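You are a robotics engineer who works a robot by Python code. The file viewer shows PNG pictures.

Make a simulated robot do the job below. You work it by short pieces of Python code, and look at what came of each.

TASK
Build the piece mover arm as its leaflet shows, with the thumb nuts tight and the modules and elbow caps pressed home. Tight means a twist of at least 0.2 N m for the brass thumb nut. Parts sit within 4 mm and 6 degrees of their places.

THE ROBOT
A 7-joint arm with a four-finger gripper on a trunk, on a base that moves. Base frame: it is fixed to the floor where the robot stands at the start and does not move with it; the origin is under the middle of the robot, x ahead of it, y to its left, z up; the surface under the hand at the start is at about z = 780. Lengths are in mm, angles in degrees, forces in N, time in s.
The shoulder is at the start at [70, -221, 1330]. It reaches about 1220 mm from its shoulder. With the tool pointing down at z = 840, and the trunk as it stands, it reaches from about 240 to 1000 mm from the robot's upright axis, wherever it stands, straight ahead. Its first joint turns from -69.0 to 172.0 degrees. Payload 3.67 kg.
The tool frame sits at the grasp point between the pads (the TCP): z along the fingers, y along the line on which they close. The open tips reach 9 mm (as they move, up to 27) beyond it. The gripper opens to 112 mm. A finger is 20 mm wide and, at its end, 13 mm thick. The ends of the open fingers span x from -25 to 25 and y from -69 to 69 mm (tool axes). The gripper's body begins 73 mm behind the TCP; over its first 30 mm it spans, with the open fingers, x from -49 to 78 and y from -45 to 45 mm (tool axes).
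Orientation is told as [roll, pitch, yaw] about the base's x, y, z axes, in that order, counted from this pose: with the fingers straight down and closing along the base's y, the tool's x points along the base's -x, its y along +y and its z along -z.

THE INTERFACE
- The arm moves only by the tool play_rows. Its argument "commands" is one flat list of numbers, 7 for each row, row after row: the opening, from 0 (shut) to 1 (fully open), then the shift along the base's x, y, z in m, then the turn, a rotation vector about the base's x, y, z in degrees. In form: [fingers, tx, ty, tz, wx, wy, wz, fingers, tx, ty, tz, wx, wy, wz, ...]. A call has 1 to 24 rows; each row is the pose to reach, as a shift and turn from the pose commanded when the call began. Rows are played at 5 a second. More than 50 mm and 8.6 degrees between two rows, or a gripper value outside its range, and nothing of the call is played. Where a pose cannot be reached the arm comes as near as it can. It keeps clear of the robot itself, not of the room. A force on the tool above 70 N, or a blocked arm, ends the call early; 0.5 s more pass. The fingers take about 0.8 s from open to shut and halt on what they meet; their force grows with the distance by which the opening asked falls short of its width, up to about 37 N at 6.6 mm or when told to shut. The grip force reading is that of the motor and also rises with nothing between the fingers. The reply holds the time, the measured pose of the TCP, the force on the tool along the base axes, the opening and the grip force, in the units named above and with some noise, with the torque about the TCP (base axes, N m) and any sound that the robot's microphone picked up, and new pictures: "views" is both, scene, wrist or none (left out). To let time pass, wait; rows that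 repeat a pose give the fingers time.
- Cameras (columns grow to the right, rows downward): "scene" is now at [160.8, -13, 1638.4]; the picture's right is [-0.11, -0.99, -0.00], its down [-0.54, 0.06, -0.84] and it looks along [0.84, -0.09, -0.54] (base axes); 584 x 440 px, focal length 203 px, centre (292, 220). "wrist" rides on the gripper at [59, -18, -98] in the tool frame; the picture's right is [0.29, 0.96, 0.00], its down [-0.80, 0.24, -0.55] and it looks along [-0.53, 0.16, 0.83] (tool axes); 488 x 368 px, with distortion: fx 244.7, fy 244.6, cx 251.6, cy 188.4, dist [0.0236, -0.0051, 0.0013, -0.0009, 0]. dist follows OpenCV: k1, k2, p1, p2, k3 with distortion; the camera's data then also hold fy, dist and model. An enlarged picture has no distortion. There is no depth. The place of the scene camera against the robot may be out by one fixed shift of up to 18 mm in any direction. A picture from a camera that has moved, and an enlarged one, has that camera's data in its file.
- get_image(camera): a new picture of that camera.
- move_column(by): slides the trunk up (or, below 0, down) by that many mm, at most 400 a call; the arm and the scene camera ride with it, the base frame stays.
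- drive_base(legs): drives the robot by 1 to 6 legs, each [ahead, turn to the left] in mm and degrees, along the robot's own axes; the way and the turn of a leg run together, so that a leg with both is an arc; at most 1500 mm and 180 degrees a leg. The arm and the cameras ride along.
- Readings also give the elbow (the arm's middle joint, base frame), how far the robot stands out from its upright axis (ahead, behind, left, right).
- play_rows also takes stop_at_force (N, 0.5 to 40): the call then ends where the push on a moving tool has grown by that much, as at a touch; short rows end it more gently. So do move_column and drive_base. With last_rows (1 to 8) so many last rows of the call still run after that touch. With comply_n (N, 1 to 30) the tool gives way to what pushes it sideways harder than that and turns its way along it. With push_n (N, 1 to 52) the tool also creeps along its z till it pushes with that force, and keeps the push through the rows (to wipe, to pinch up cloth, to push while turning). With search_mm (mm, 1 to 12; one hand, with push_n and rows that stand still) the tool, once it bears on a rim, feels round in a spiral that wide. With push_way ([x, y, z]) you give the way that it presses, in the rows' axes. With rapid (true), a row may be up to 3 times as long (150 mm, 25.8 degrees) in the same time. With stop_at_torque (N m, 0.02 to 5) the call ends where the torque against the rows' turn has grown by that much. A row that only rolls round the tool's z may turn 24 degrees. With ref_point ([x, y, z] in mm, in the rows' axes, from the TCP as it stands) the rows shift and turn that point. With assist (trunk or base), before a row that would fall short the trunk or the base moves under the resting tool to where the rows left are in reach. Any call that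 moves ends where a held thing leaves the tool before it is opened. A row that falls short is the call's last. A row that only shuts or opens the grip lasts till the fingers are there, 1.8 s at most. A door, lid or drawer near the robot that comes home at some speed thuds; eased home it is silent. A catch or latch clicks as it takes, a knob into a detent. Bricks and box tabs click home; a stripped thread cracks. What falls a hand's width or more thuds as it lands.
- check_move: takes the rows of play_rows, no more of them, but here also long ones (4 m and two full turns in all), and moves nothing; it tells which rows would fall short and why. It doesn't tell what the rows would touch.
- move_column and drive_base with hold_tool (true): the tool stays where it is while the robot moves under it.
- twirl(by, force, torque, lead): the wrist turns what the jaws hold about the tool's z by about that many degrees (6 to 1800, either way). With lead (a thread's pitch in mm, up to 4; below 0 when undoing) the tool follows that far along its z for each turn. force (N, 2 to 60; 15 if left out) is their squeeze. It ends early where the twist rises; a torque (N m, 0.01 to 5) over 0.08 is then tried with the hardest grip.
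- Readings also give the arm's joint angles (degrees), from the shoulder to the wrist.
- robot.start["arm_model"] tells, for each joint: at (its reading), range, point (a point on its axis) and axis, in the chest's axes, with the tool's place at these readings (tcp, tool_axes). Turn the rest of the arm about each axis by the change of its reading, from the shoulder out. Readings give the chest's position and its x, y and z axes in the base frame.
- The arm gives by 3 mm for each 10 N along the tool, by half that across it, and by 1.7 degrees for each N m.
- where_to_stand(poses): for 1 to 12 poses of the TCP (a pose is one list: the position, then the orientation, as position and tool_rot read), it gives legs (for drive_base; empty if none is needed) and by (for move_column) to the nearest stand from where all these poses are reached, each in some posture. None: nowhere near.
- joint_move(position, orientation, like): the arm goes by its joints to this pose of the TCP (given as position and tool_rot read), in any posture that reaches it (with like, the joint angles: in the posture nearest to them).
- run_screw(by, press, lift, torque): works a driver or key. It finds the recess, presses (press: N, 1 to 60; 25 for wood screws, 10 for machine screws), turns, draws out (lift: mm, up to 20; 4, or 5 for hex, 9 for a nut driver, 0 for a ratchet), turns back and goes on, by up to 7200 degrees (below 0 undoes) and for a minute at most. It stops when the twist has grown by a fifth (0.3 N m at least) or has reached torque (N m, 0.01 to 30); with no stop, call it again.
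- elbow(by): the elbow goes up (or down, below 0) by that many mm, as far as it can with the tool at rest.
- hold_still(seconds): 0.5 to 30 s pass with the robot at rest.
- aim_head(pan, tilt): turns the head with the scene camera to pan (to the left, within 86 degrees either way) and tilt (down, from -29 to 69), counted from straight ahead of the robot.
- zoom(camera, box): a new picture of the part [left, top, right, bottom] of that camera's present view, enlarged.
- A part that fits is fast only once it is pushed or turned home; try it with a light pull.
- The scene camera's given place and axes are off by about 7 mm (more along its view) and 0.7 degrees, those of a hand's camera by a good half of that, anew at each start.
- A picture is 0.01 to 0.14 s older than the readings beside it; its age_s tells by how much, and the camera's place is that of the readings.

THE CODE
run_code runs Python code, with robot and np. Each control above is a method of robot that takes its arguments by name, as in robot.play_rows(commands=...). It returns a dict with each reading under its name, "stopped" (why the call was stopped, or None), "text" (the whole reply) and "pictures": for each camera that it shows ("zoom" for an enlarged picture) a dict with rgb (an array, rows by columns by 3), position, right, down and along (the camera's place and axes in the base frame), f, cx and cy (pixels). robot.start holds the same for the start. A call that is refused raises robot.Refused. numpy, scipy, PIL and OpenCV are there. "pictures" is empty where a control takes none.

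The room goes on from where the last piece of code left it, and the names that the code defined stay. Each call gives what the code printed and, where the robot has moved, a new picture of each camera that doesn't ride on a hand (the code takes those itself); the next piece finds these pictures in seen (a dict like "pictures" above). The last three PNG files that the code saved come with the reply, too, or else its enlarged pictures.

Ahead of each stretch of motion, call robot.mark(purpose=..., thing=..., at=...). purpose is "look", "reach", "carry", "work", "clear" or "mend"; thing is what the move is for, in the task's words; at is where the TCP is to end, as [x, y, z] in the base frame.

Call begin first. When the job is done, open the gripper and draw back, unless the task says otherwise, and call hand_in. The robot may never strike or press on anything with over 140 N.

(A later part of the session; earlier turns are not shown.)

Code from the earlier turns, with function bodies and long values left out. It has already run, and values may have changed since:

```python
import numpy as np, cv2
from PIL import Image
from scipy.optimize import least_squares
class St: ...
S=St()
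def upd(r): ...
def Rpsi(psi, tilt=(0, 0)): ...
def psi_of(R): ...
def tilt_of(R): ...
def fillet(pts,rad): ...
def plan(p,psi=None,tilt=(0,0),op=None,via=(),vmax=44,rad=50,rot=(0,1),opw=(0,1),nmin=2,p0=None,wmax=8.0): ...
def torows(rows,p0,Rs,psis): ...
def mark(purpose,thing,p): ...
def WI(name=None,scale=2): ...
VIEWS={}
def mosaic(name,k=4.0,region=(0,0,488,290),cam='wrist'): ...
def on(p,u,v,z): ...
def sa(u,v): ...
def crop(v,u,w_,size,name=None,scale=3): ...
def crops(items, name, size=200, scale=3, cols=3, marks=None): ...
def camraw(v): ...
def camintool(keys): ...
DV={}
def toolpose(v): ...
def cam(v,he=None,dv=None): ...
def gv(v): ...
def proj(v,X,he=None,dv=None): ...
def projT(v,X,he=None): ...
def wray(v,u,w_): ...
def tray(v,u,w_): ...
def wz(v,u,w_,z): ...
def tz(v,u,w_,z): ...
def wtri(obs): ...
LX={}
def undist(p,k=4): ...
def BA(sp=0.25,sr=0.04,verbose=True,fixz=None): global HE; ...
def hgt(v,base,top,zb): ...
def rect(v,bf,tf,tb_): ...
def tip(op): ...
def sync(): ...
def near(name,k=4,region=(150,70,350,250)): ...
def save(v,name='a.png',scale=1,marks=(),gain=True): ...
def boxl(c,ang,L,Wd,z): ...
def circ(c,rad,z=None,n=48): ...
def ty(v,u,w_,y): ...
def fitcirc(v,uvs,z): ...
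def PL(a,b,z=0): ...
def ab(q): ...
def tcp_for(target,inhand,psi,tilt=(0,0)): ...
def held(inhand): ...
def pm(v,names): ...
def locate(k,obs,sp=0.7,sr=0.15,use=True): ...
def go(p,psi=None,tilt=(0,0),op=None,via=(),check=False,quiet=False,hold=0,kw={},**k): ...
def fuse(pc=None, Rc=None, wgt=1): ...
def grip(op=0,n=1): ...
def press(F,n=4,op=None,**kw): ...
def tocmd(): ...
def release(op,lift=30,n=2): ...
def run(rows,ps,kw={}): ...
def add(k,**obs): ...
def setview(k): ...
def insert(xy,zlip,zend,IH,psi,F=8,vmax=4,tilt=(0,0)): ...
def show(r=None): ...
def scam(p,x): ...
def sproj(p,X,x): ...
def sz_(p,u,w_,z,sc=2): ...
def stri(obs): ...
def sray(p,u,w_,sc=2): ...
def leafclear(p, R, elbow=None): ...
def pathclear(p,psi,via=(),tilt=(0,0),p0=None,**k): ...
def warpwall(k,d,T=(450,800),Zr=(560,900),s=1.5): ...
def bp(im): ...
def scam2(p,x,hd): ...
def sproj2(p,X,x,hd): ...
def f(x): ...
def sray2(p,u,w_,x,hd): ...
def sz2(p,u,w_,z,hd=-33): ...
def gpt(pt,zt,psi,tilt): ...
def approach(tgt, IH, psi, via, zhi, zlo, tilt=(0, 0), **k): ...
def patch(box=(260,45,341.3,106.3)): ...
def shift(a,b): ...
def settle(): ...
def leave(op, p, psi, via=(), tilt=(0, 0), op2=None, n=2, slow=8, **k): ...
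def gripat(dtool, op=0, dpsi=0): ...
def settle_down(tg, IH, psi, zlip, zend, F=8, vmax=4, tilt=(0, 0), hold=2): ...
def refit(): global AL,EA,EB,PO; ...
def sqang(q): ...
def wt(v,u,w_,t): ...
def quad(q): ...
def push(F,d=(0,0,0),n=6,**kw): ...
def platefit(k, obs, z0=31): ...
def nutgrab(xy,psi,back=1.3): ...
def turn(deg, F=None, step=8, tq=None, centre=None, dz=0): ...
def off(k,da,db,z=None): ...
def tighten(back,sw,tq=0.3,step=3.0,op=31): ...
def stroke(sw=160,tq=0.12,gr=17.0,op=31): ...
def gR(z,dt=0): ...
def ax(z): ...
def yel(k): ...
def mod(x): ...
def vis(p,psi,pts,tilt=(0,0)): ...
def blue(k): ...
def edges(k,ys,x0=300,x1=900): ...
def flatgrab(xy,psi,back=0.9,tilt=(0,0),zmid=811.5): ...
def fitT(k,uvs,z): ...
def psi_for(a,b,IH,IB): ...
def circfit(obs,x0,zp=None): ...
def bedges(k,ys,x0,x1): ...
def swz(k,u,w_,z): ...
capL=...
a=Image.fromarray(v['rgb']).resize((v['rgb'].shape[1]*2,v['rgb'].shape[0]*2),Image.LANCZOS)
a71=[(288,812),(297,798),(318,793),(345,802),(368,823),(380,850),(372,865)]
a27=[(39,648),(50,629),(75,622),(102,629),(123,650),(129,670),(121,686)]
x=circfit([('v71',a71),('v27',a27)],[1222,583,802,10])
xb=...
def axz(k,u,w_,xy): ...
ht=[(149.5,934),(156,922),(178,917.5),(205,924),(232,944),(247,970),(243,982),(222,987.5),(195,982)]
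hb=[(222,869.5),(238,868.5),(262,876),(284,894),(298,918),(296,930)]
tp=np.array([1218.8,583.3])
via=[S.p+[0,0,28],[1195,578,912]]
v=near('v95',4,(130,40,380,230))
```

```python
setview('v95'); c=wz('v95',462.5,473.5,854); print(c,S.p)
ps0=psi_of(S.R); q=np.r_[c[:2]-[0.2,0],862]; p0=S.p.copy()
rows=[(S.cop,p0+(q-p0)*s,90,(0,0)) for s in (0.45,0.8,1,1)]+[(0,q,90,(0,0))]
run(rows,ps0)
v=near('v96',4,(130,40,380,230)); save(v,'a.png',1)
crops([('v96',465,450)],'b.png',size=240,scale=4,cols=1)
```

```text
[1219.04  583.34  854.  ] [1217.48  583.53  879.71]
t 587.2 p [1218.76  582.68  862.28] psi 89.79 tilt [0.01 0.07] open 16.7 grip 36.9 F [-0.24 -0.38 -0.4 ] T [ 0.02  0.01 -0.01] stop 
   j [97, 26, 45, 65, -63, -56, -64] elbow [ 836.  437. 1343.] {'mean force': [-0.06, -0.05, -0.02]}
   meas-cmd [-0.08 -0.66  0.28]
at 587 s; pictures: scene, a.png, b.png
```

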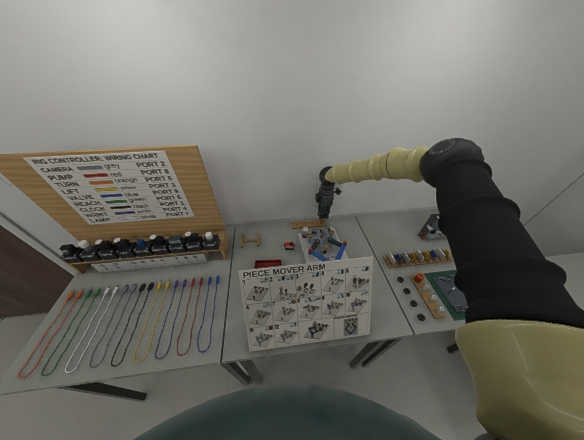

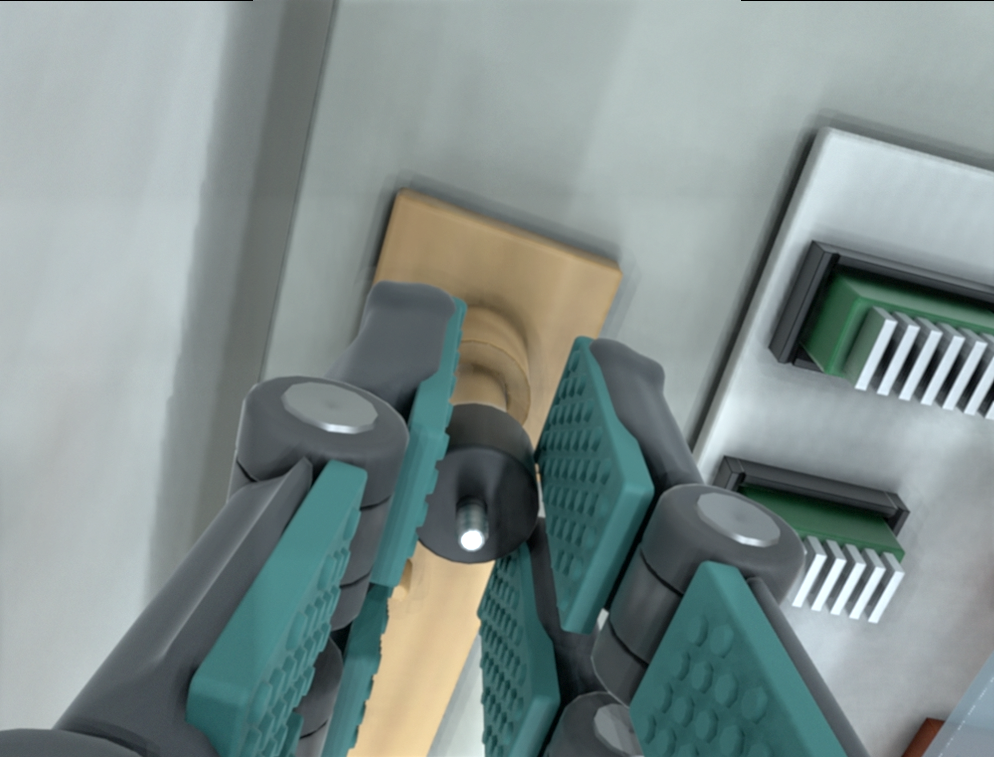

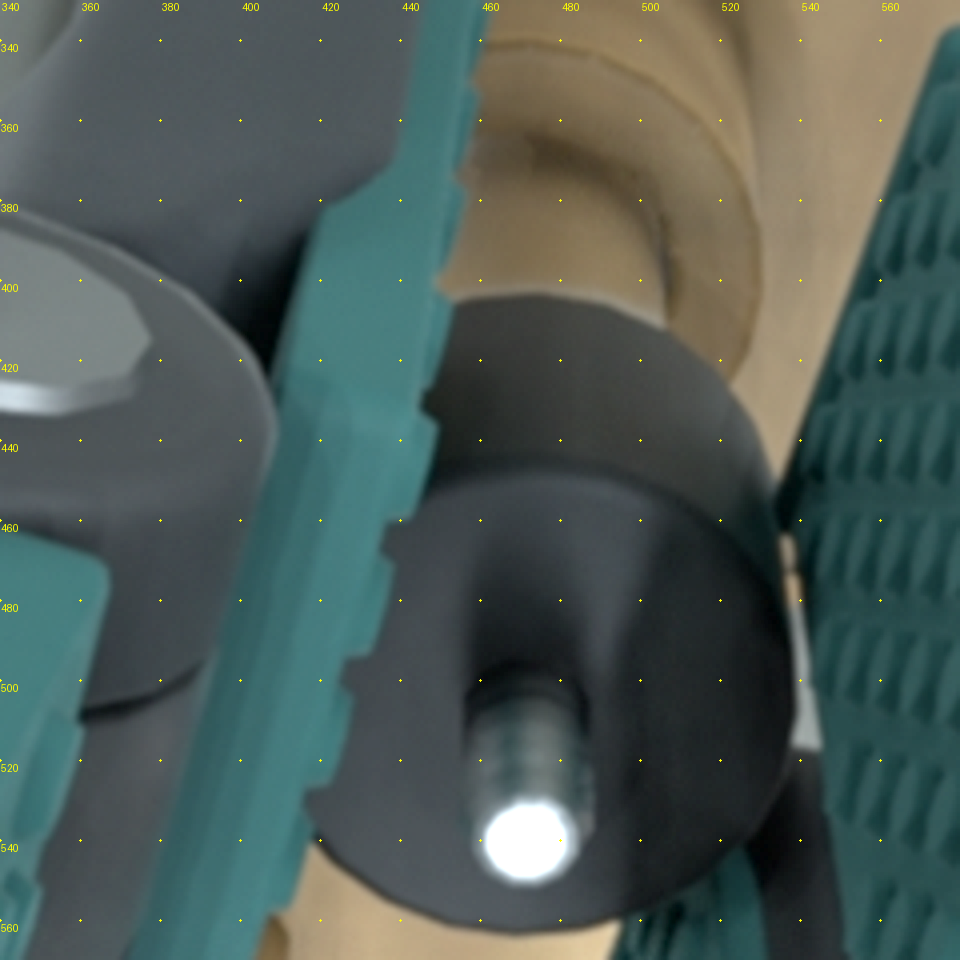

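```python
ht=[(448,452),(476,446),(505,452),(527,470),(539,500),(533,530),(512,553),(472,563.5),(440,557),(420,541)]
hb=[(455,405),(473,402.7),(495,407),(515,419),(528,436)]
for z in (16,17,18): print(z,fitT('v96',ht,z))
for z in (30,31,32,33):
    P=np.array([tz('v96',*u,z) for u in hb])[:,:2]; s=least_squares(lambda c:np.linalg.norm(P-c,axis=1)-9.5,[0,0]); print(z,s.x.round(2))
print(tz('v96',471.7,540,8))
IH=np.array([0,0,80.]); goal=np.array([909.15,612.1,856])
via=[S.p+[0,0,50],S.p+[-60,6,92],[935,609,958]]
pe=np.r_[goal[:2],953]; print(pathclear(pe,90,via,rad=20))
rows,psi0,t0,p0=plan(pe,90,(0,0),None,via,rad=20,p0=S.p+[0,0,24])
pre=[(0,S.p+[0,0,d],90,(0,0)) for d in (4,12,24)]
o,q,ps_,tl=rows[-1]; rows=pre+rows+[(o,q-[0,0,d],ps_,tl) for d in (2,3,3)]
for r_ in rows: print(r_[1].round(1),end=' ')
mark('carry','tool pin',[*goal[:2],888])
r=run(rows,psi0); S.p=rows[-1][1]+0.5*(S.pm-rows[-1][1])
settle(); show()
v=near('v97',4,(20,0,400,260))
nn=['st1','st3','P','Rr','shL','kn2','shR','st2','plFR','plFL']
save(v,'a.png',1,pm('v97',nn)+[proj('v97',circ(goal,6.65))])
```

```text
16 (array([0.15, 0.23]), np.float64(9.59), np.float64(0.26))
17 (array([-0.38,  0.37]), np.float64(9.67), np.float64(0.26))
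18 (array([-0.91,  0.51]), np.float64(9.75), np.float64(0.26))
30 [ 0.68 -0.23]
31 [ 0.28 -0.09]
32 [-0.11  0.04]
33 [-0.5   0.17]
[-0.59  0.37  8.  ]
50.2
[1218.8  582.7  866.3] [1218.8  582.7  874.3] [1218.8  582.7  886.3] [1216.6  582.9  906.4] [1187.7  585.8  934. ] [1152.2  589.3  953. ] [1111.7  593.   955.1] [1071.1  596.6  955.7] [1030.5  600.3  956.4] [989.9 604.  957.1] [949.3 607.7 957.7] [921.1 610.7 955.2] [909.2 612.1 953. ] [909.2 612.1 951. ] [909.2 612.1 950. ] [909.2 612.1 950. ] t 590.8 p [909.07 612.52 950.18] psi 90.33 tilt [0.03 0.  ] open 16.7 grip 37.3 F [-0.27 -0.51  0.1 ] T [-0.01 -0.03 -0.02] stop 
   j [122, 40, 30, 120, -85, -46, -28] elbow [ 717.  318. 1502.] 
   meas-cmd [-0.08  0.42  0.18]
t 591.3 p [909.15 612.42 950.12] psi 90.33 tilt [0.03 0.  ] open 16.7 grip 37.2 F [-0.27 -1.1  -0.2 ] T [ 0.03 -0.04  0.  ] stop 
   j [122, 40, 30, 120, -85, -46, -28] elbow [ 717.  318. 1502.] {'mean force': [-0.1, -0.14, 0.06]}
at 591 s; pictures: scene, a.png
```

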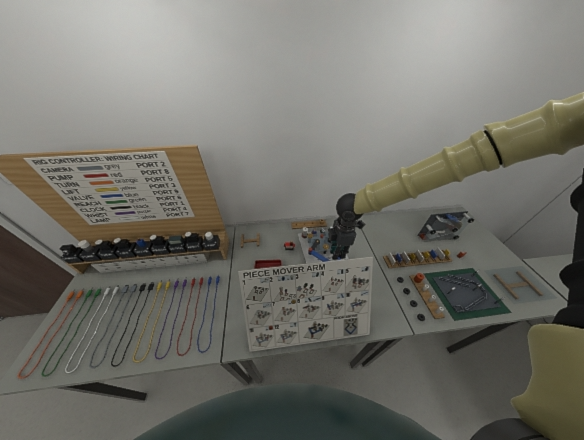

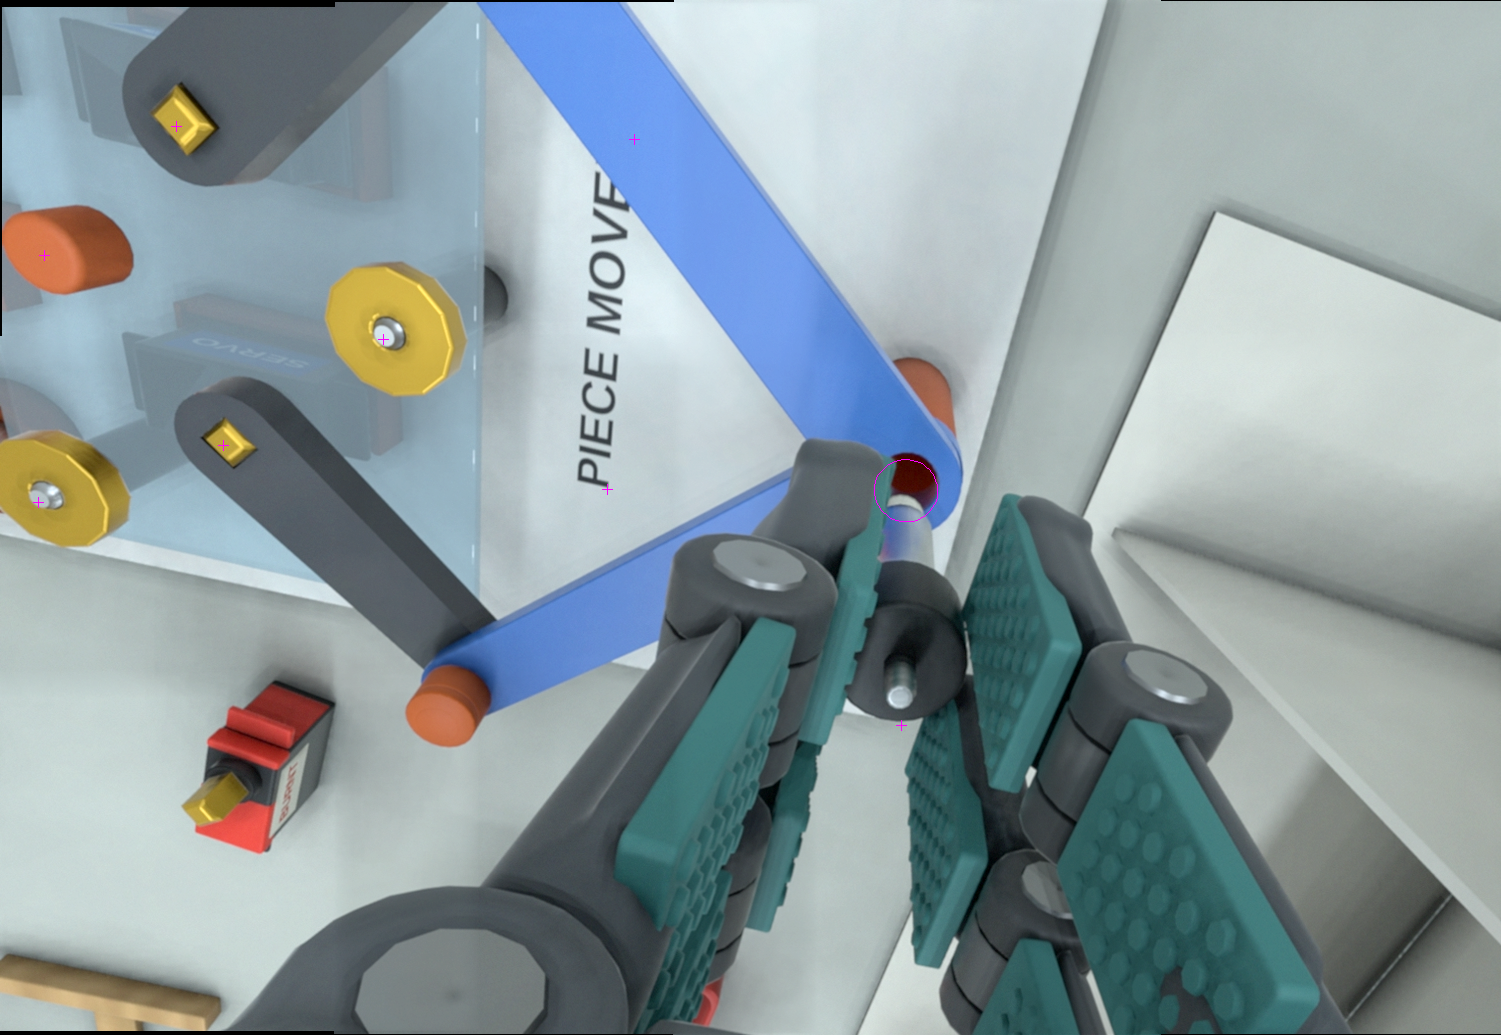

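```python
crops([('v97',385,335),('v97',180,122),('v97',228,442),('v97',45,495),('v97',595,475),('v97',445,710)],'a.png',size=120,scale=4,cols=3)
v=mosaic('v98',6,(236,95,290,160)); print(v['rgb'].shape,v['cx'],v['cy'],VIEWS['v97']['cx'],VIEWS['v97']['cy'])
crops([('v97',905,505)],'b.png',size=160,scale=6,cols=1)
Image.fromarray(v['rgb']).resize((v['rgb'].shape[1]*2,v['rgb'].shape[0]*2),Image.BICUBIC).save('c.png')
```

```text
(389, 487, 3) 93.44089209220097 561.9431427211531 911.4014232735291 751.3366042345277
at 591 s; pictures: a.png, b.png, c.png
```

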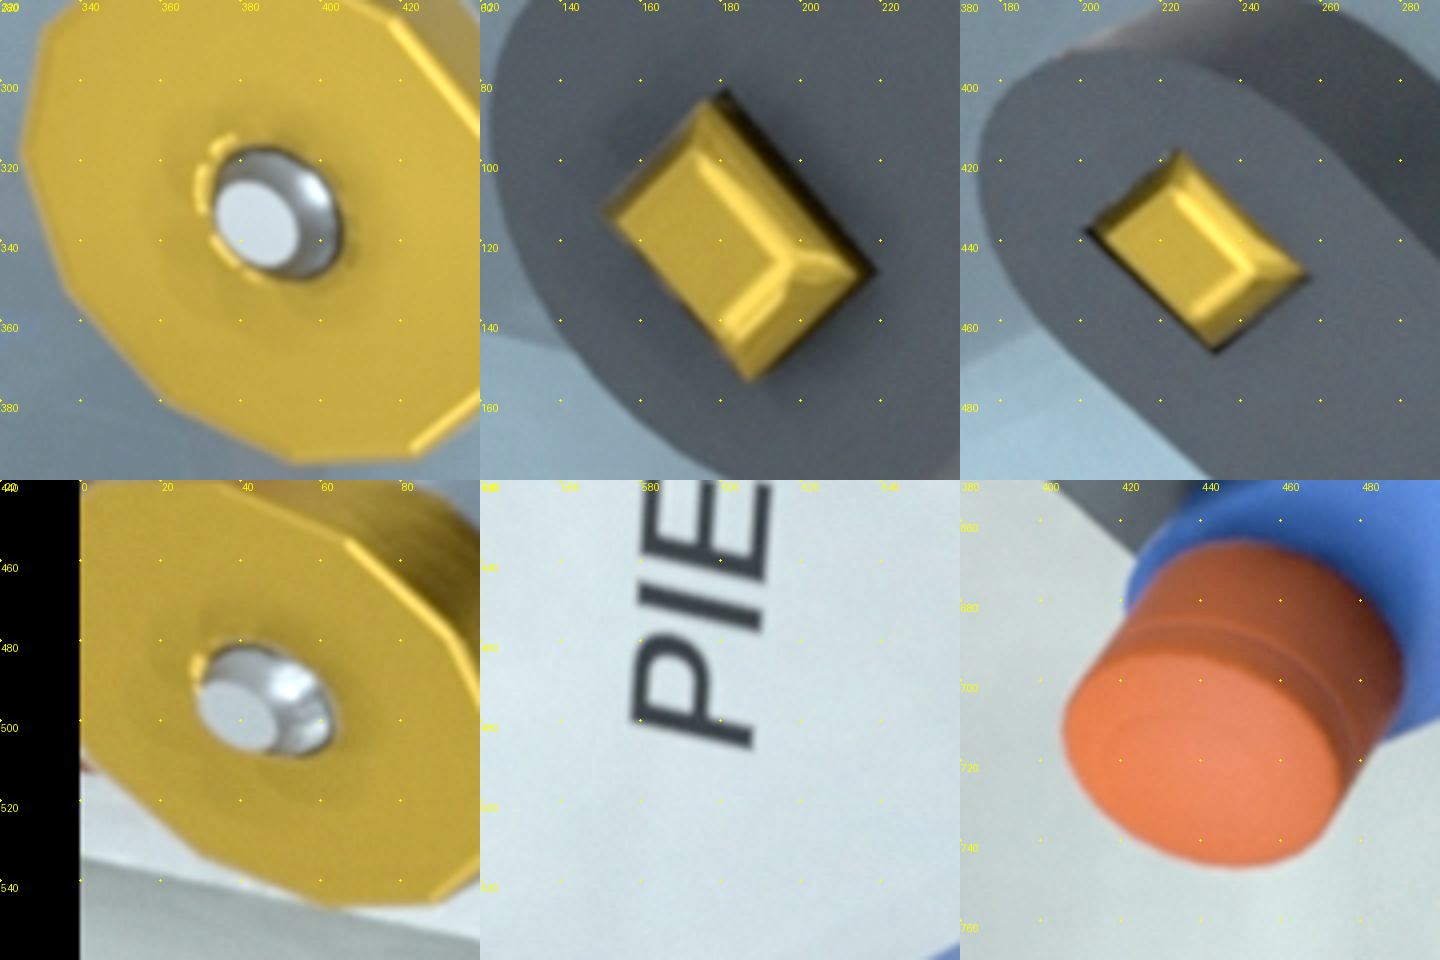

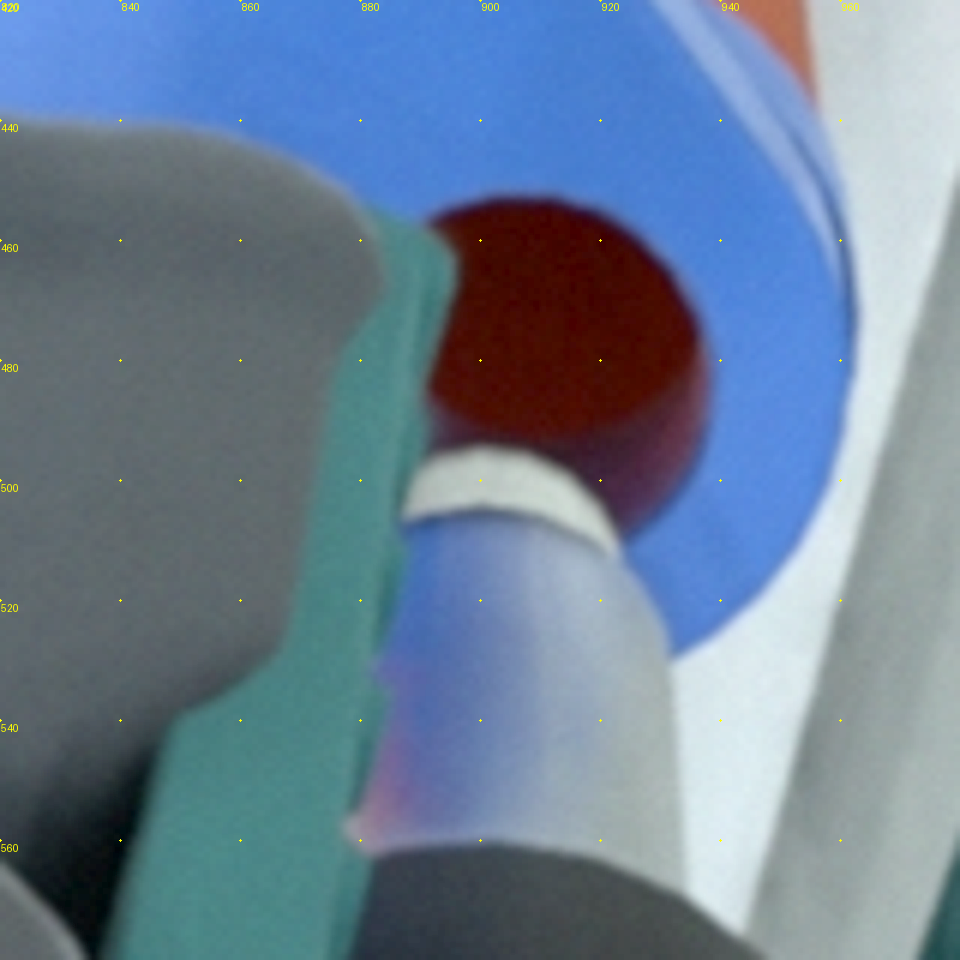

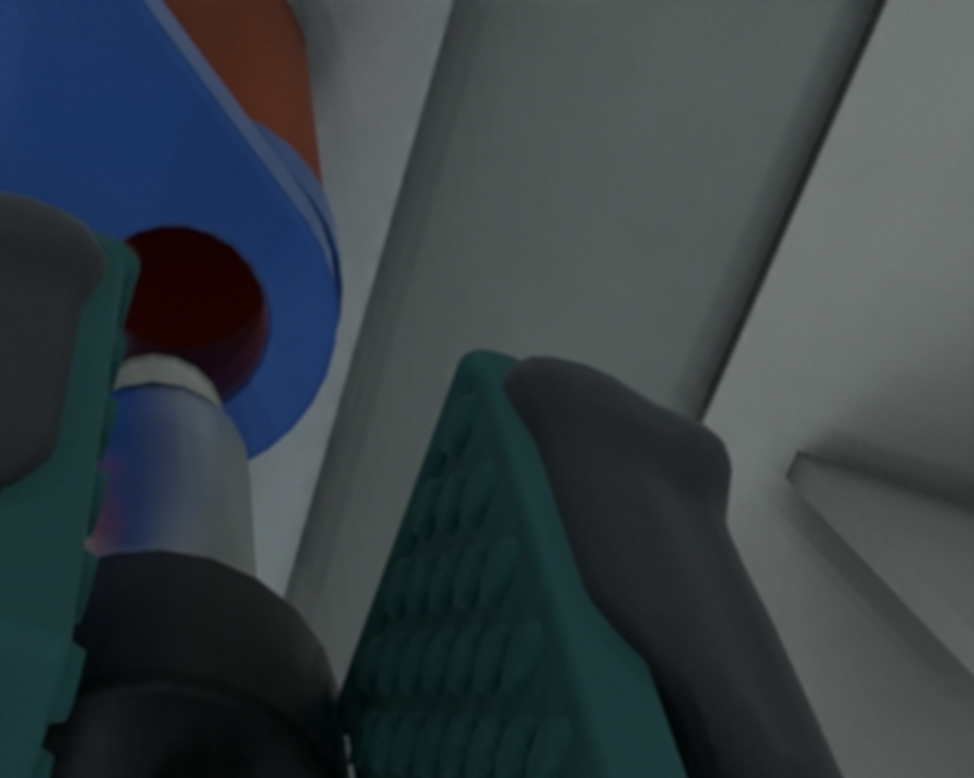

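```python
add('v97',st3=(384.2,335.8),shR=(176.5,121),shL=(225,442.5),st1=(39.5,499),P=(608,487.3))
BA(0.8,0.12,verbose=False); refit(); setview('v97'); print(DV['v97'],S.p,tilt_of(S.R),LX['shL'],LX['shR'])
hl=[(892,456),(907,452.5),(922,456),(934,468),(938.8,483),(935,498),(924,510)]
for z in (854,855,856,857): print(z,fitcirc('v97',hl,z))
print('link1 hole',fitcirc('v97',[(892,486),(900,491),(910,493),(922,490),(932,482)],841))
# pin: tip arc and shaft end arc, on the tool's axis
for nm,pts in (('tip',[(888,502),(893,496.5),(901,494),(910,496),(918,502),(922.5,510)]),('shaft',[(888,507),(900,504.5),(912,506.5),(922,513),(929,522),(931.5,530)])):
    for z in (56,60,64,68,72,76,80): print(nm,z,fitT('v97',pts,z))
def hubz(k,q,xy):
    c=np.mean(q,0); return axz(k,*c,xy)
print('L v97',hubz('v97',[(223.5,416.5),(257.5,449.5),(233.5,468.5),(200.5,437)],LX['shL'][:2]),'R v97',hubz('v97',[(181,81.5),(220,128),(187,155.5),(149.5,112)],LX['shR'][:2]))
print('L v81',hubz('v81',[(1133,837),(1169,849),(1143,883),(1106,869.5)],LX['shL'][:2]),'L v76',hubz('v76',[(85,793),(137,800.5),(139.5,836.5),(88,829)],LX['shL'][:2]))
```

```text
HE [  6.23   0.37 -10.12   0.13  -0.04   0.02] sd [0.26 0.18 0.45 0.05 0.06 0.06] fing [24.42  5.38  0.07] {'v2': (56.2, 26.1), 'v1': (79.6, 21.3), 'v0': (112.1, 9.0)} rms 0.53
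v45 [-0.31  0.58 -0.48 -0.01 -0.01  0.12] {'kn2': [-0.3, -3.1]}
v48 [-0.14  0.47  0.33  0.12  0.08  0.01] {'P': [0.9, 7.1], 'kn2': [-3.4, 1.3]}
[1064.77  620.55] 3.4467702937910185 0.22 {'st1': array([34.19, 54.98]), 'st2': array([ 33.81, -54.94]), 'st3': array([-43.99,   0.24])} 787.0790939589903 800.5165827096467
[ 0.04  0.58  0.18  0.03 -0.02  0.02] [909.71 612.3  949.12] [-0.02 -0.02] [1052.78  650.11  843.55] [1056.81  590.09  843.03]
854 (array([909.33, 611.93]), np.float64(6.689242019037115), np.float64(0.05319422599832091))
855 (array([909.42, 611.61]), np.float64(6.656319417274607), np.float64(0.05293241865763498))
856 (array([909.5 , 611.29]), np.float64(6.623396815733456), np.float64(0.052670611394948885))
857 (array([909.59, 610.97]), np.float64(6.590474214063697), np.float64(0.052408804119289165))
link1 hole (array([908.68, 612.  ]), np.float64(6.0490630696680165), np.float64(0.03606891459608086))
tip 56 (array([ 7.78, -2.18]), np.float64(3.33), np.float64(0.08))
tip 60 (array([ 6.38, -1.81]), np.float64(3.41), np.float64(0.08))
tip 64 (array([ 4.97, -1.44]), np.float64(3.49), np.float64(0.09))
tip 68 (array([ 3.57, -1.08]), np.float64(3.58), np.float64(0.09))
tip 72 (array([ 2.16, -0.71]), np.float64(3.66), np.float64(0.09))
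tip 76 (array([ 0.76, -0.34]), np.float64(3.74), np.float64(0.09))
tip 80 (array([-0.65,  0.03]), np.float64(3.82), np.float64(0.09))
shaft 56 (array([ 3.87, -1.48]), np.float64(5.48), np.float64(0.03))
shaft 60 (array([ 2.37, -1.1 ]), np.float64(5.61), np.float64(0.03))
shaft 64 (array([ 0.87, -0.71]), np.float64(5.74), np.float64(0.03))
shaft 68 (array([-0.63, -0.32]), np.float64(5.88), np.float64(0.03))
shaft 72 (array([-2.13,  0.06]), np.float64(6.01), np.float64(0.04))
shaft 76 (array([-3.63,  0.45]), np.float64(6.15), np.float64(0.04))
shaft 80 (array([-5.13,  0.83]), np.float64(6.28), np.float64(0.04))
L v97 [1052.5  650.5  842.5] R v97 [1056.9  589.8  840.6]
L v81 [1052.6  650.6  841.2] L v76 [1052.6  650.5  840.4]
at 591 s; pictures: none, as the robot has not moved
```

```python
IH=np.array([0,-0.35,66.5]); goal=np.array([909.2,611.95]); print(held(IH))
a=tcp_for([*goal,0],IH,90); ps0=psi_of(S.R)
zs=[944,939,934,929,925,922,919.5,917,914,911,908,904,899,894,890,887,884.5,882.5]
rows=[(0,np.r_[a[:2],z],90,(0,0)) for z in zs]
run(rows,ps0,dict(stop_at_force=5)); print(held([0,0,31.7]))
v=near('v99',4,(20,0,400,260)); save(v,'a.png',1)
```

```text
[910.08 612.27 882.62]
t 595.5 p [908.61 613.17 888.63] psi 89.77 tilt [-0.03  0.06] open 16.7 grip 36.9 F [-0.34 -0.79  1.8 ] T [-0.05  0.01  0.04] stop stopped in row 18: the force on the tool changed by as much as was asked; t
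   j [116, 38, 29, 118, -90, -42, -24] elbow [ 743.  335. 1468.] 
   meas-cmd [-0.24  1.22  6.13]
[908.57 613.15 856.93]
at 595 s; pictures: scene, a.png
```

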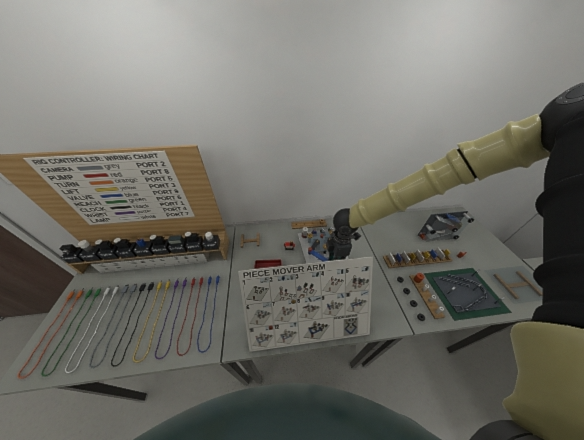

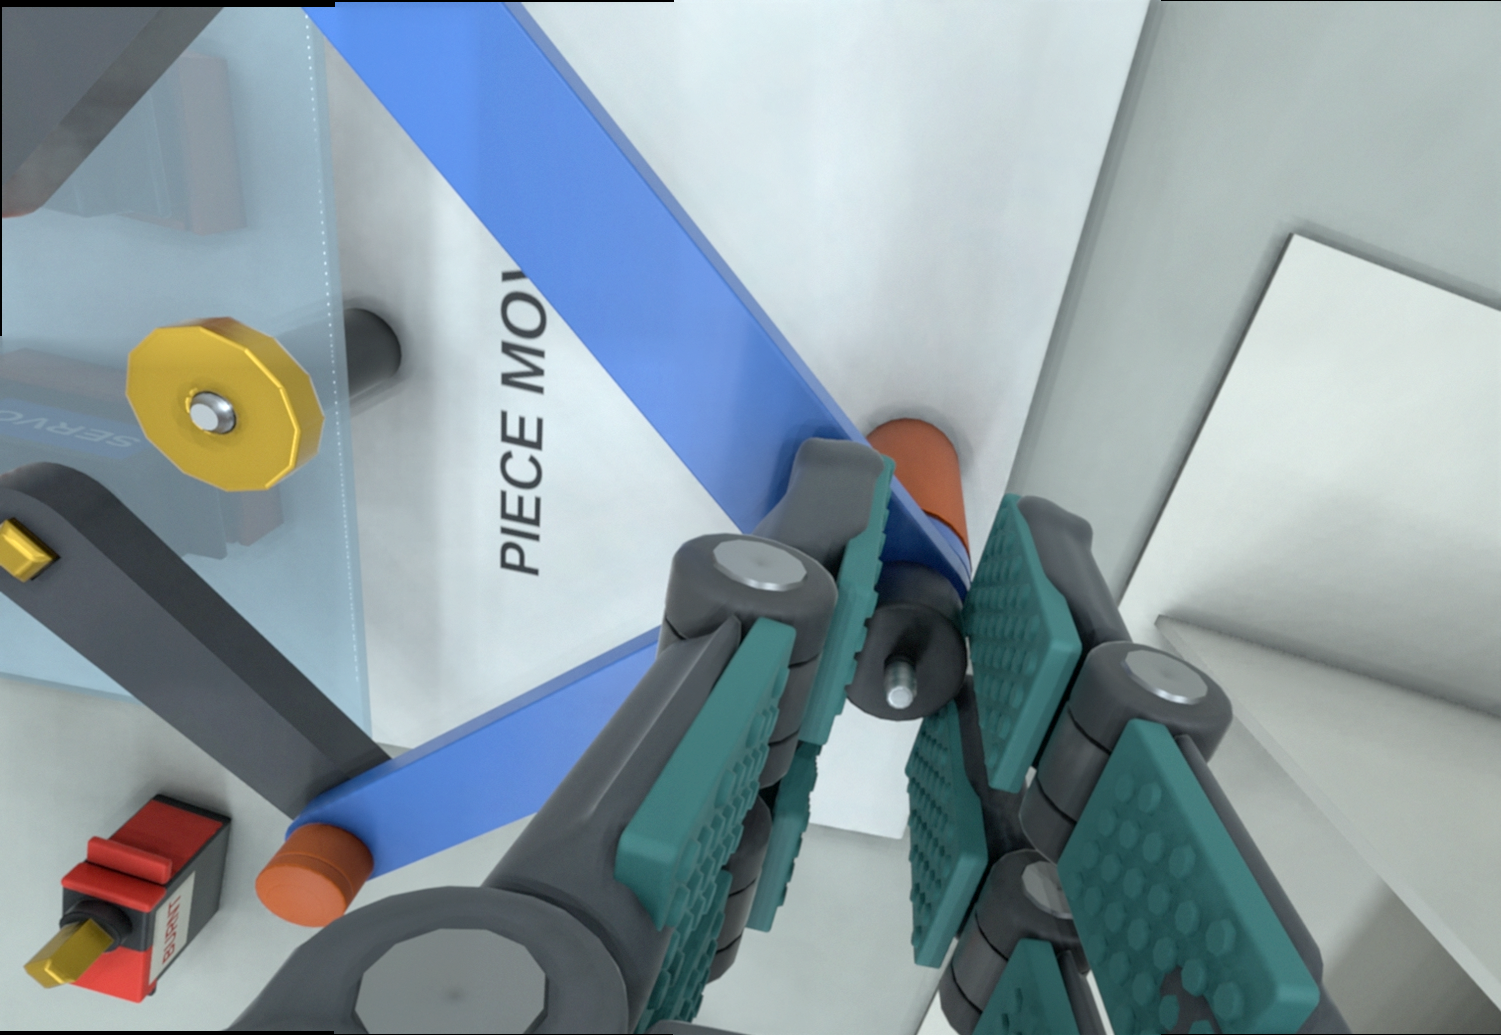

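```python
crops([('v99',207,412),('v99',60,550),('v99',310,880),('v99',525,560),('v99',890,820),('v99',330,790)],'a.png',size=140,scale=4,cols=3)
c97=[(405.5,712),(413,699),(435,693),(458,699),(471,711),(475,725),(467,741),(449,747),(427,742),(412,729)]
x=circfit([('v92',capL),('v97',c97)],[1000,698,858,8]); print(ab(x[:2]),np.linalg.norm(x[:2]-LX['shL'][:2]))
```

```text
[999.37 697.82 858.98   7.79] max res 0.43
[-60.64  81.06] 71.61623624700893
at 595 s; pictures: a.png
```

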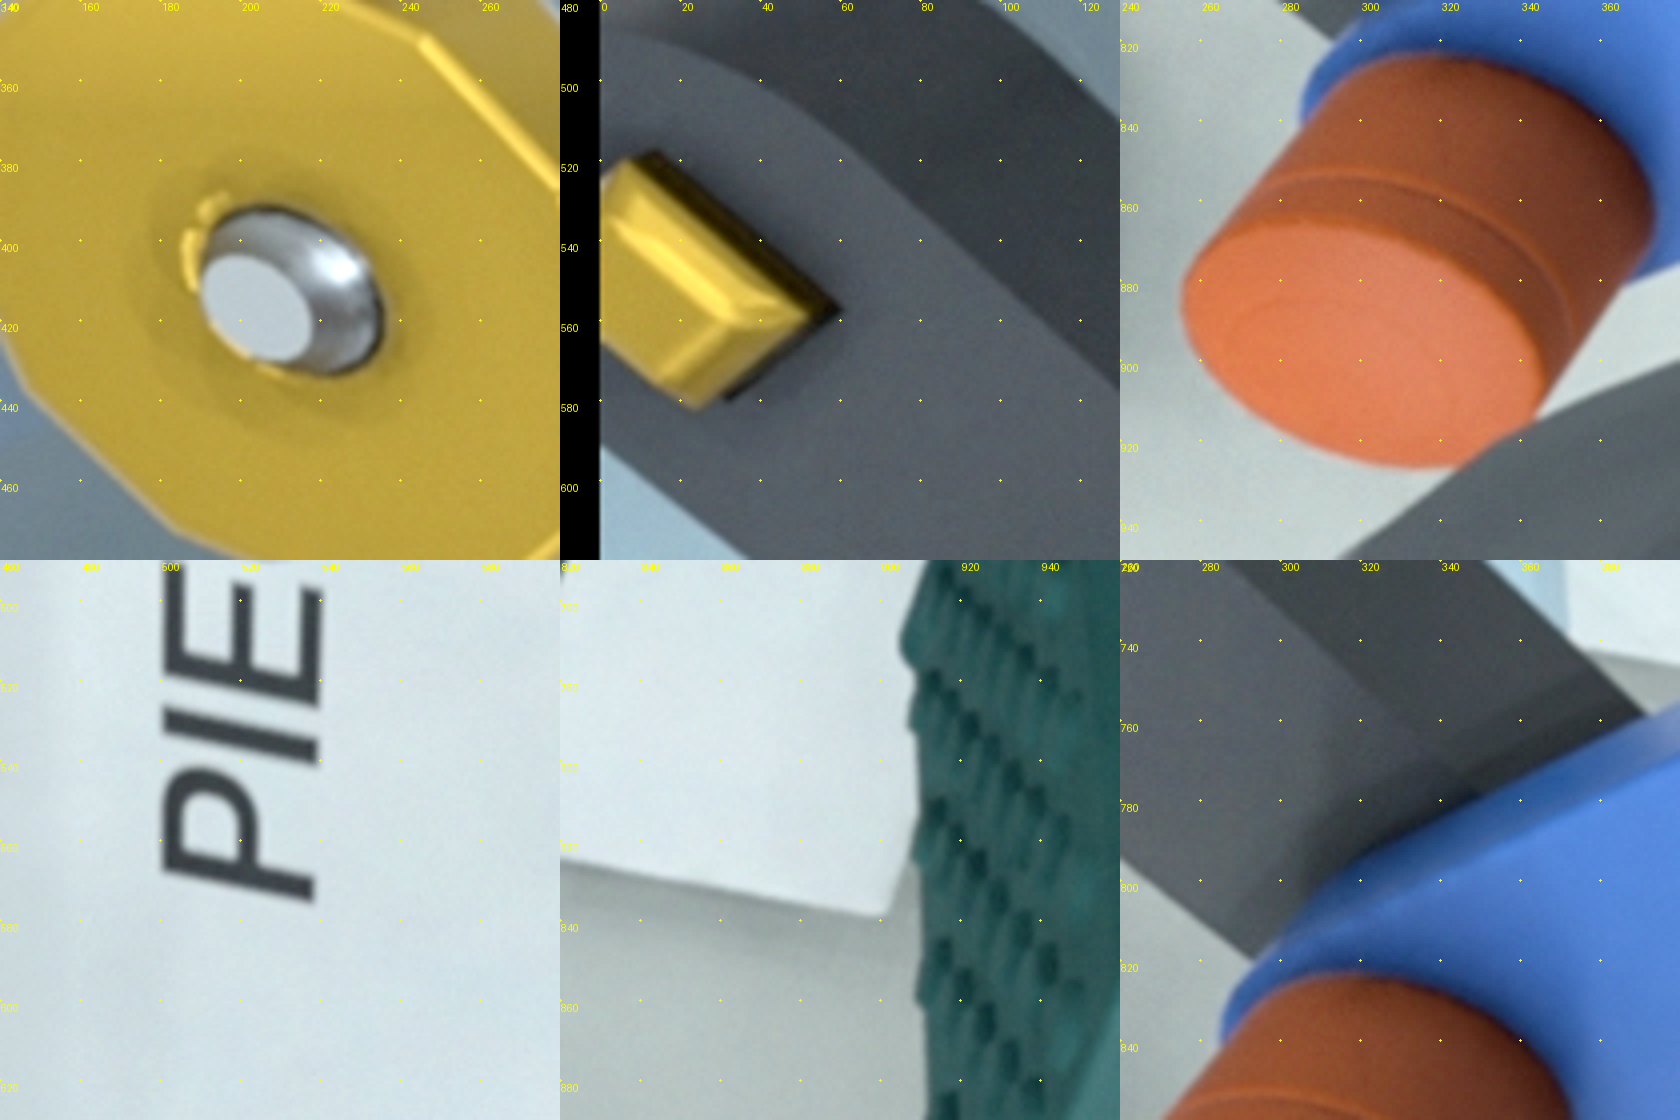

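```python
locate('v99',[('st3',204,417),('P',538.3,575.5),('plFL',901.5,839)],sp=1.0)
print('L hub',axz('v99',22.5,549,LX['shL'][:2]),sqang([wz('v99',*u,840.6) for u in [(14,518),(60,557),(31,580),(-15,541)]]))
c99=[(255,885),(262,871),(283,864.5),(310,870),(333,884),(345.5,905),(315,926.7),(288,923),(266,907)]
for z in (858,859,860): print(z,fitcirc('v99',c99,z))
print('head bottom',held([0,0,31.7]))
```

```text
dv [ 0.95 -0.61  0.83 -0.03 -0.04  0.01] res [[-0.5, 0.1], [-0.1, -0.4], [0.5, 0.1]] p [909.32 613.02 888.09] psi 89.74 tilt [-0.09  0.08]
L hub [1052.6  650.3  840.3] (np.float64(47.514440859396984), array([8.1, 8.1, 8.2, 8. ]), array([1052.34,  650.16]))
858 (array([1001.85,  699.96]), np.float64(7.931247770421369), np.float64(0.27967272661352993))
859 (array([1001.3 ,  698.86]), np.float64(7.873856975025824), np.float64(0.27764900462802267))
860 (array([1000.76,  697.76]), np.float64(7.816466179753325), np.float64(0.27562528274473586))
head bottom [909.27 612.97 856.39]
at 595 s; pictures: none, as the robot has not moved
```

```python
p=np.array([1040,585,1070.]); via=[S.p+[0,0,55]]
print(pathclear(p,90,via,rad=30))
mark('clear','tool pin',p)
leave(32,p,90,via=via,op2=112,opw=(0.25,0.9),rad=30,slow=0)
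settle(); show()
v=mosaic('v100',5,(120,0,440,230)); save(v,'a.png',1)
v=mosaic('s100',6,(230,205,375,290),cam='scene'); save(v,'b.png',1.5)
```

```text
50.8
t 597.9 p [1041.41  583.76 1071.97] psi 90.12 tilt [ 0.36 -0.05] open 112.1 grip 0.0 F [-0.12 -0.19  0.8 ] T [ 0.02 -0.01  0.  ] stop 
   j [126, 40, 37, 104, -67, -59, -48] elbow [ 705.  324. 1526.] 
   meas-cmd [ 1.41 -1.24  1.97]
t 598.4 p [1040.96  584.04 1071.34] psi 90.09 tilt [ 0.27 -0.07] open 112.1 grip 0.1 F [-0.14  0.03  1.  ] T [-0.01  0.    0.01] stop 
   j [126, 40, 37, 104, -67, -59, -48] elbow [ 705.  324. 1526.] {'mean force': [-0.33, 0.57, -0.28]}
at 598 s; pictures: scene, a.png, b.png
```

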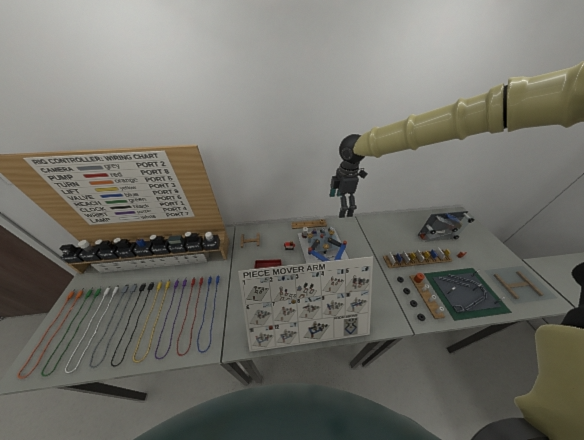

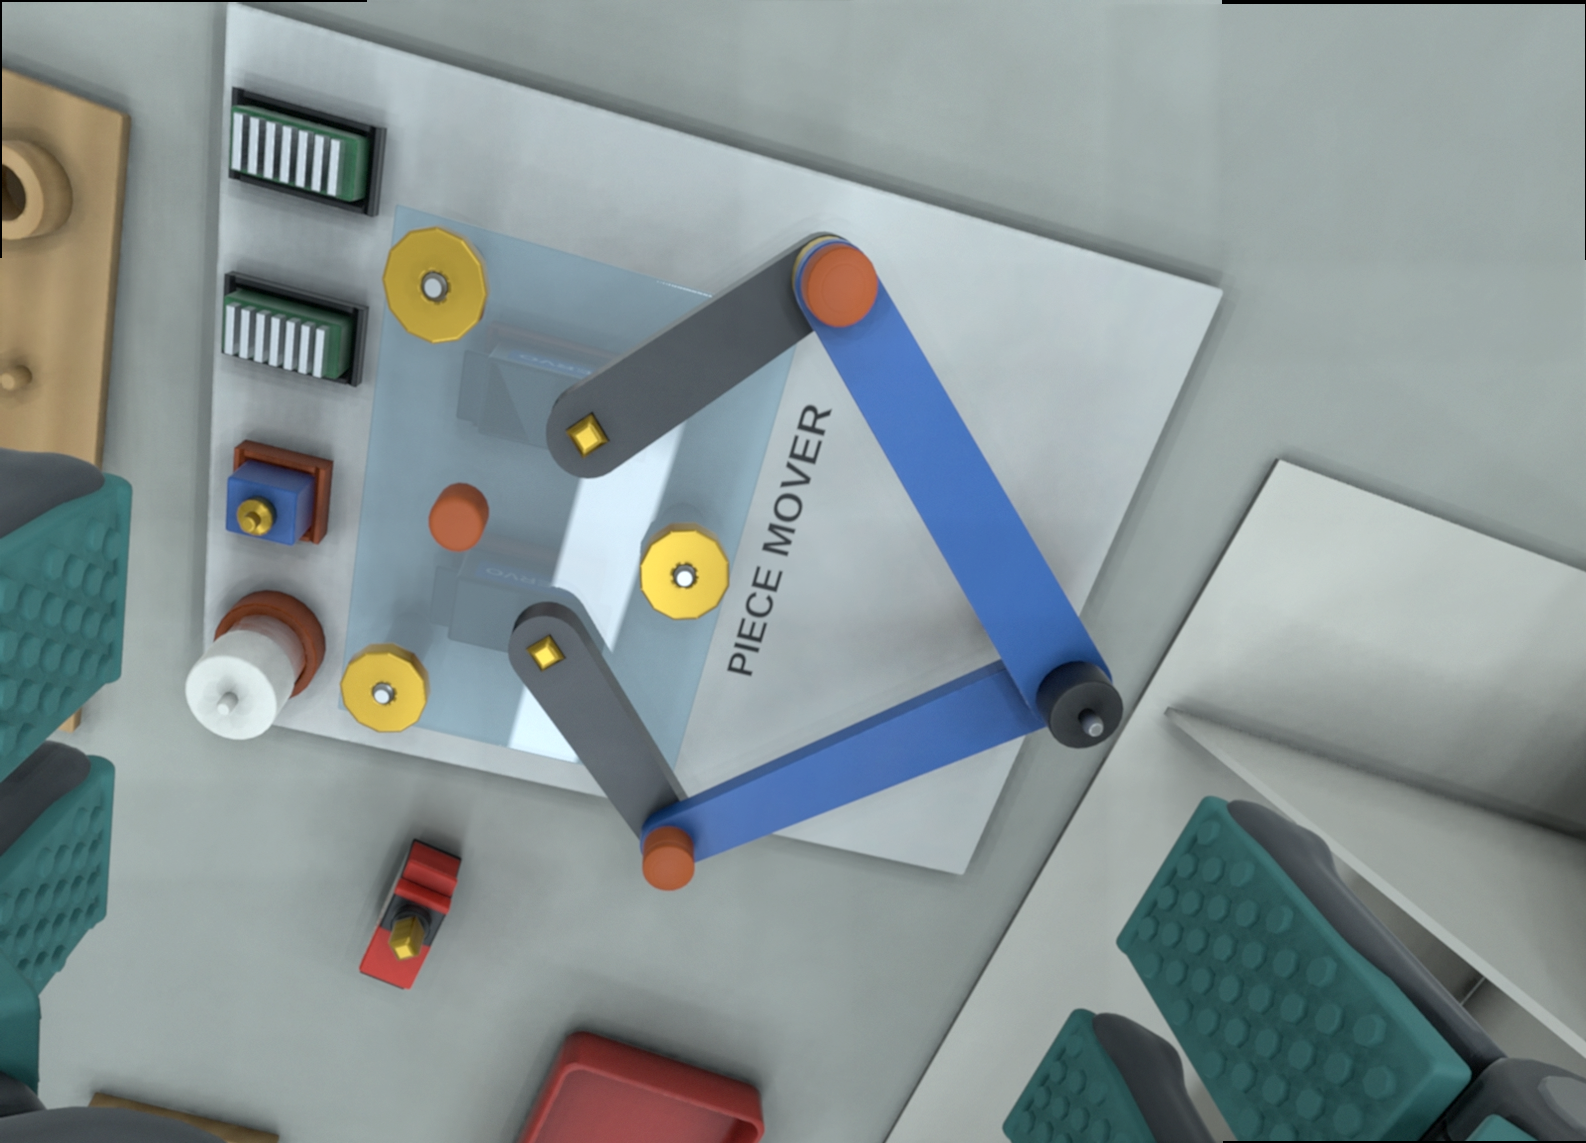

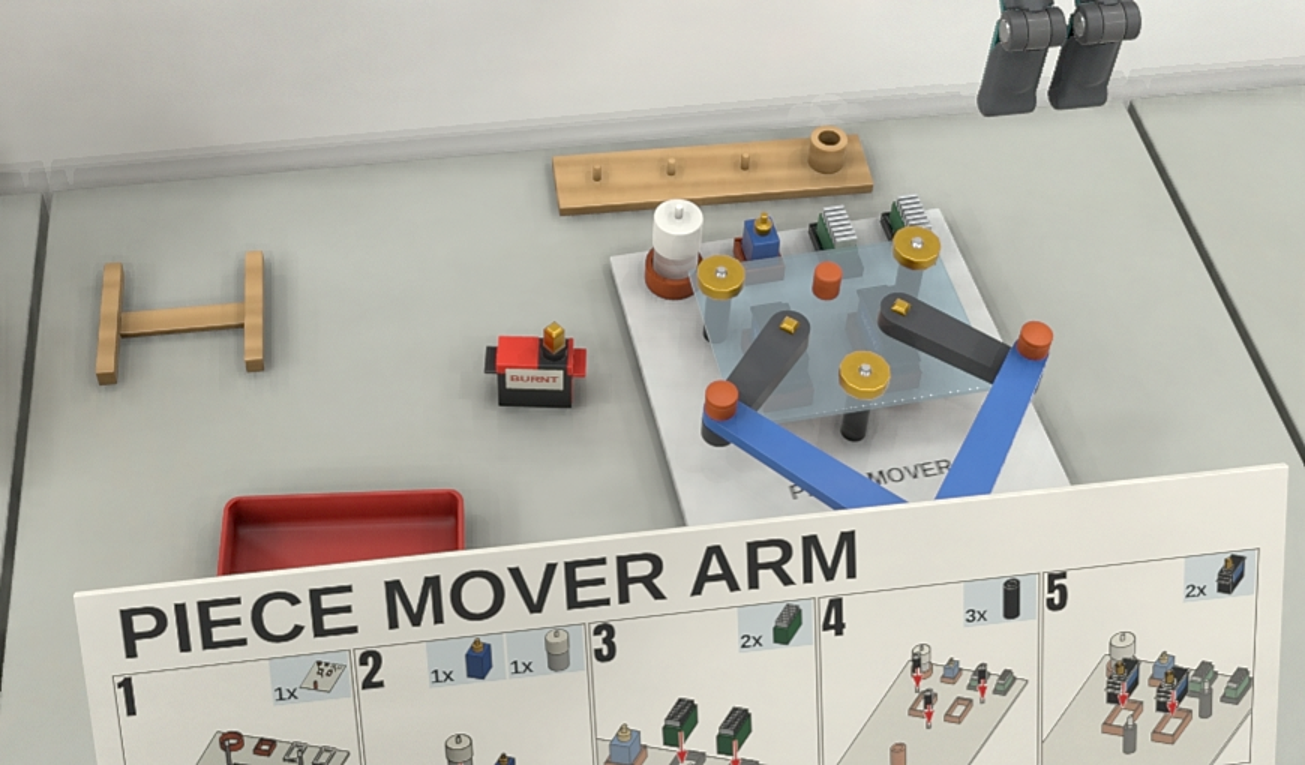

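```python
locate('v100',[('st2',433.5,287),('st3',684.5,578),('st1',382.5,694),('shR',587,437),('shL',545,654),('Rr',831,407),('P',752,677),('plFR',1223,290),('plFL',963,876)],sp=1.2,sr=0.25)
for nm,u,z,nom in [('right cap',(841,287),868,(-59.5,-79.5)),('left cap',(668,867),860,(-59.5,79.5)),('tool pin nozzle',(1094,728),879,(-155.9,0))]:
    q=wz('v100',*u,z); print(nm,ab(q).round(1),nom,'height if on axis',axz('v100',*u,PL(*nom)[:2]))
crops([('v100',1080,710),('v100',838,285),('v100',668,850),('v100',545,650),('v100',587,437),('v100',290,240)],'a.png',size=160,scale=3,cols=3)
```

```text
dv [-0.77  0.67  0.6  -0.18 -0.03  0.1 ] res [[0.8, 0.1], [0.4, -0.4], [-0.5, 1.6], [-0.7, 0.5], [-0.0, 0.3], [0.7, 2.5], [-1.1, -1.9], [1.4, -1.2], [-1.4, -1.0]] p [1040.77  584.63 1072.38] psi 90.23 tilt [ 0.11 -0.09]
right cap [-59.5 -80.2] (-59.5, -79.5) height if on axis [1009.9  537.   866.3]
left cap [-59.   81.1] (-59.5, 79.5) height if on axis [1001.4  696.6  862.4]
tool pin nozzle [-155.7    2.2] (-155.9, 0) height if on axis [910.2 612.8 881. ]
at 598 s; pictures: a.png
```

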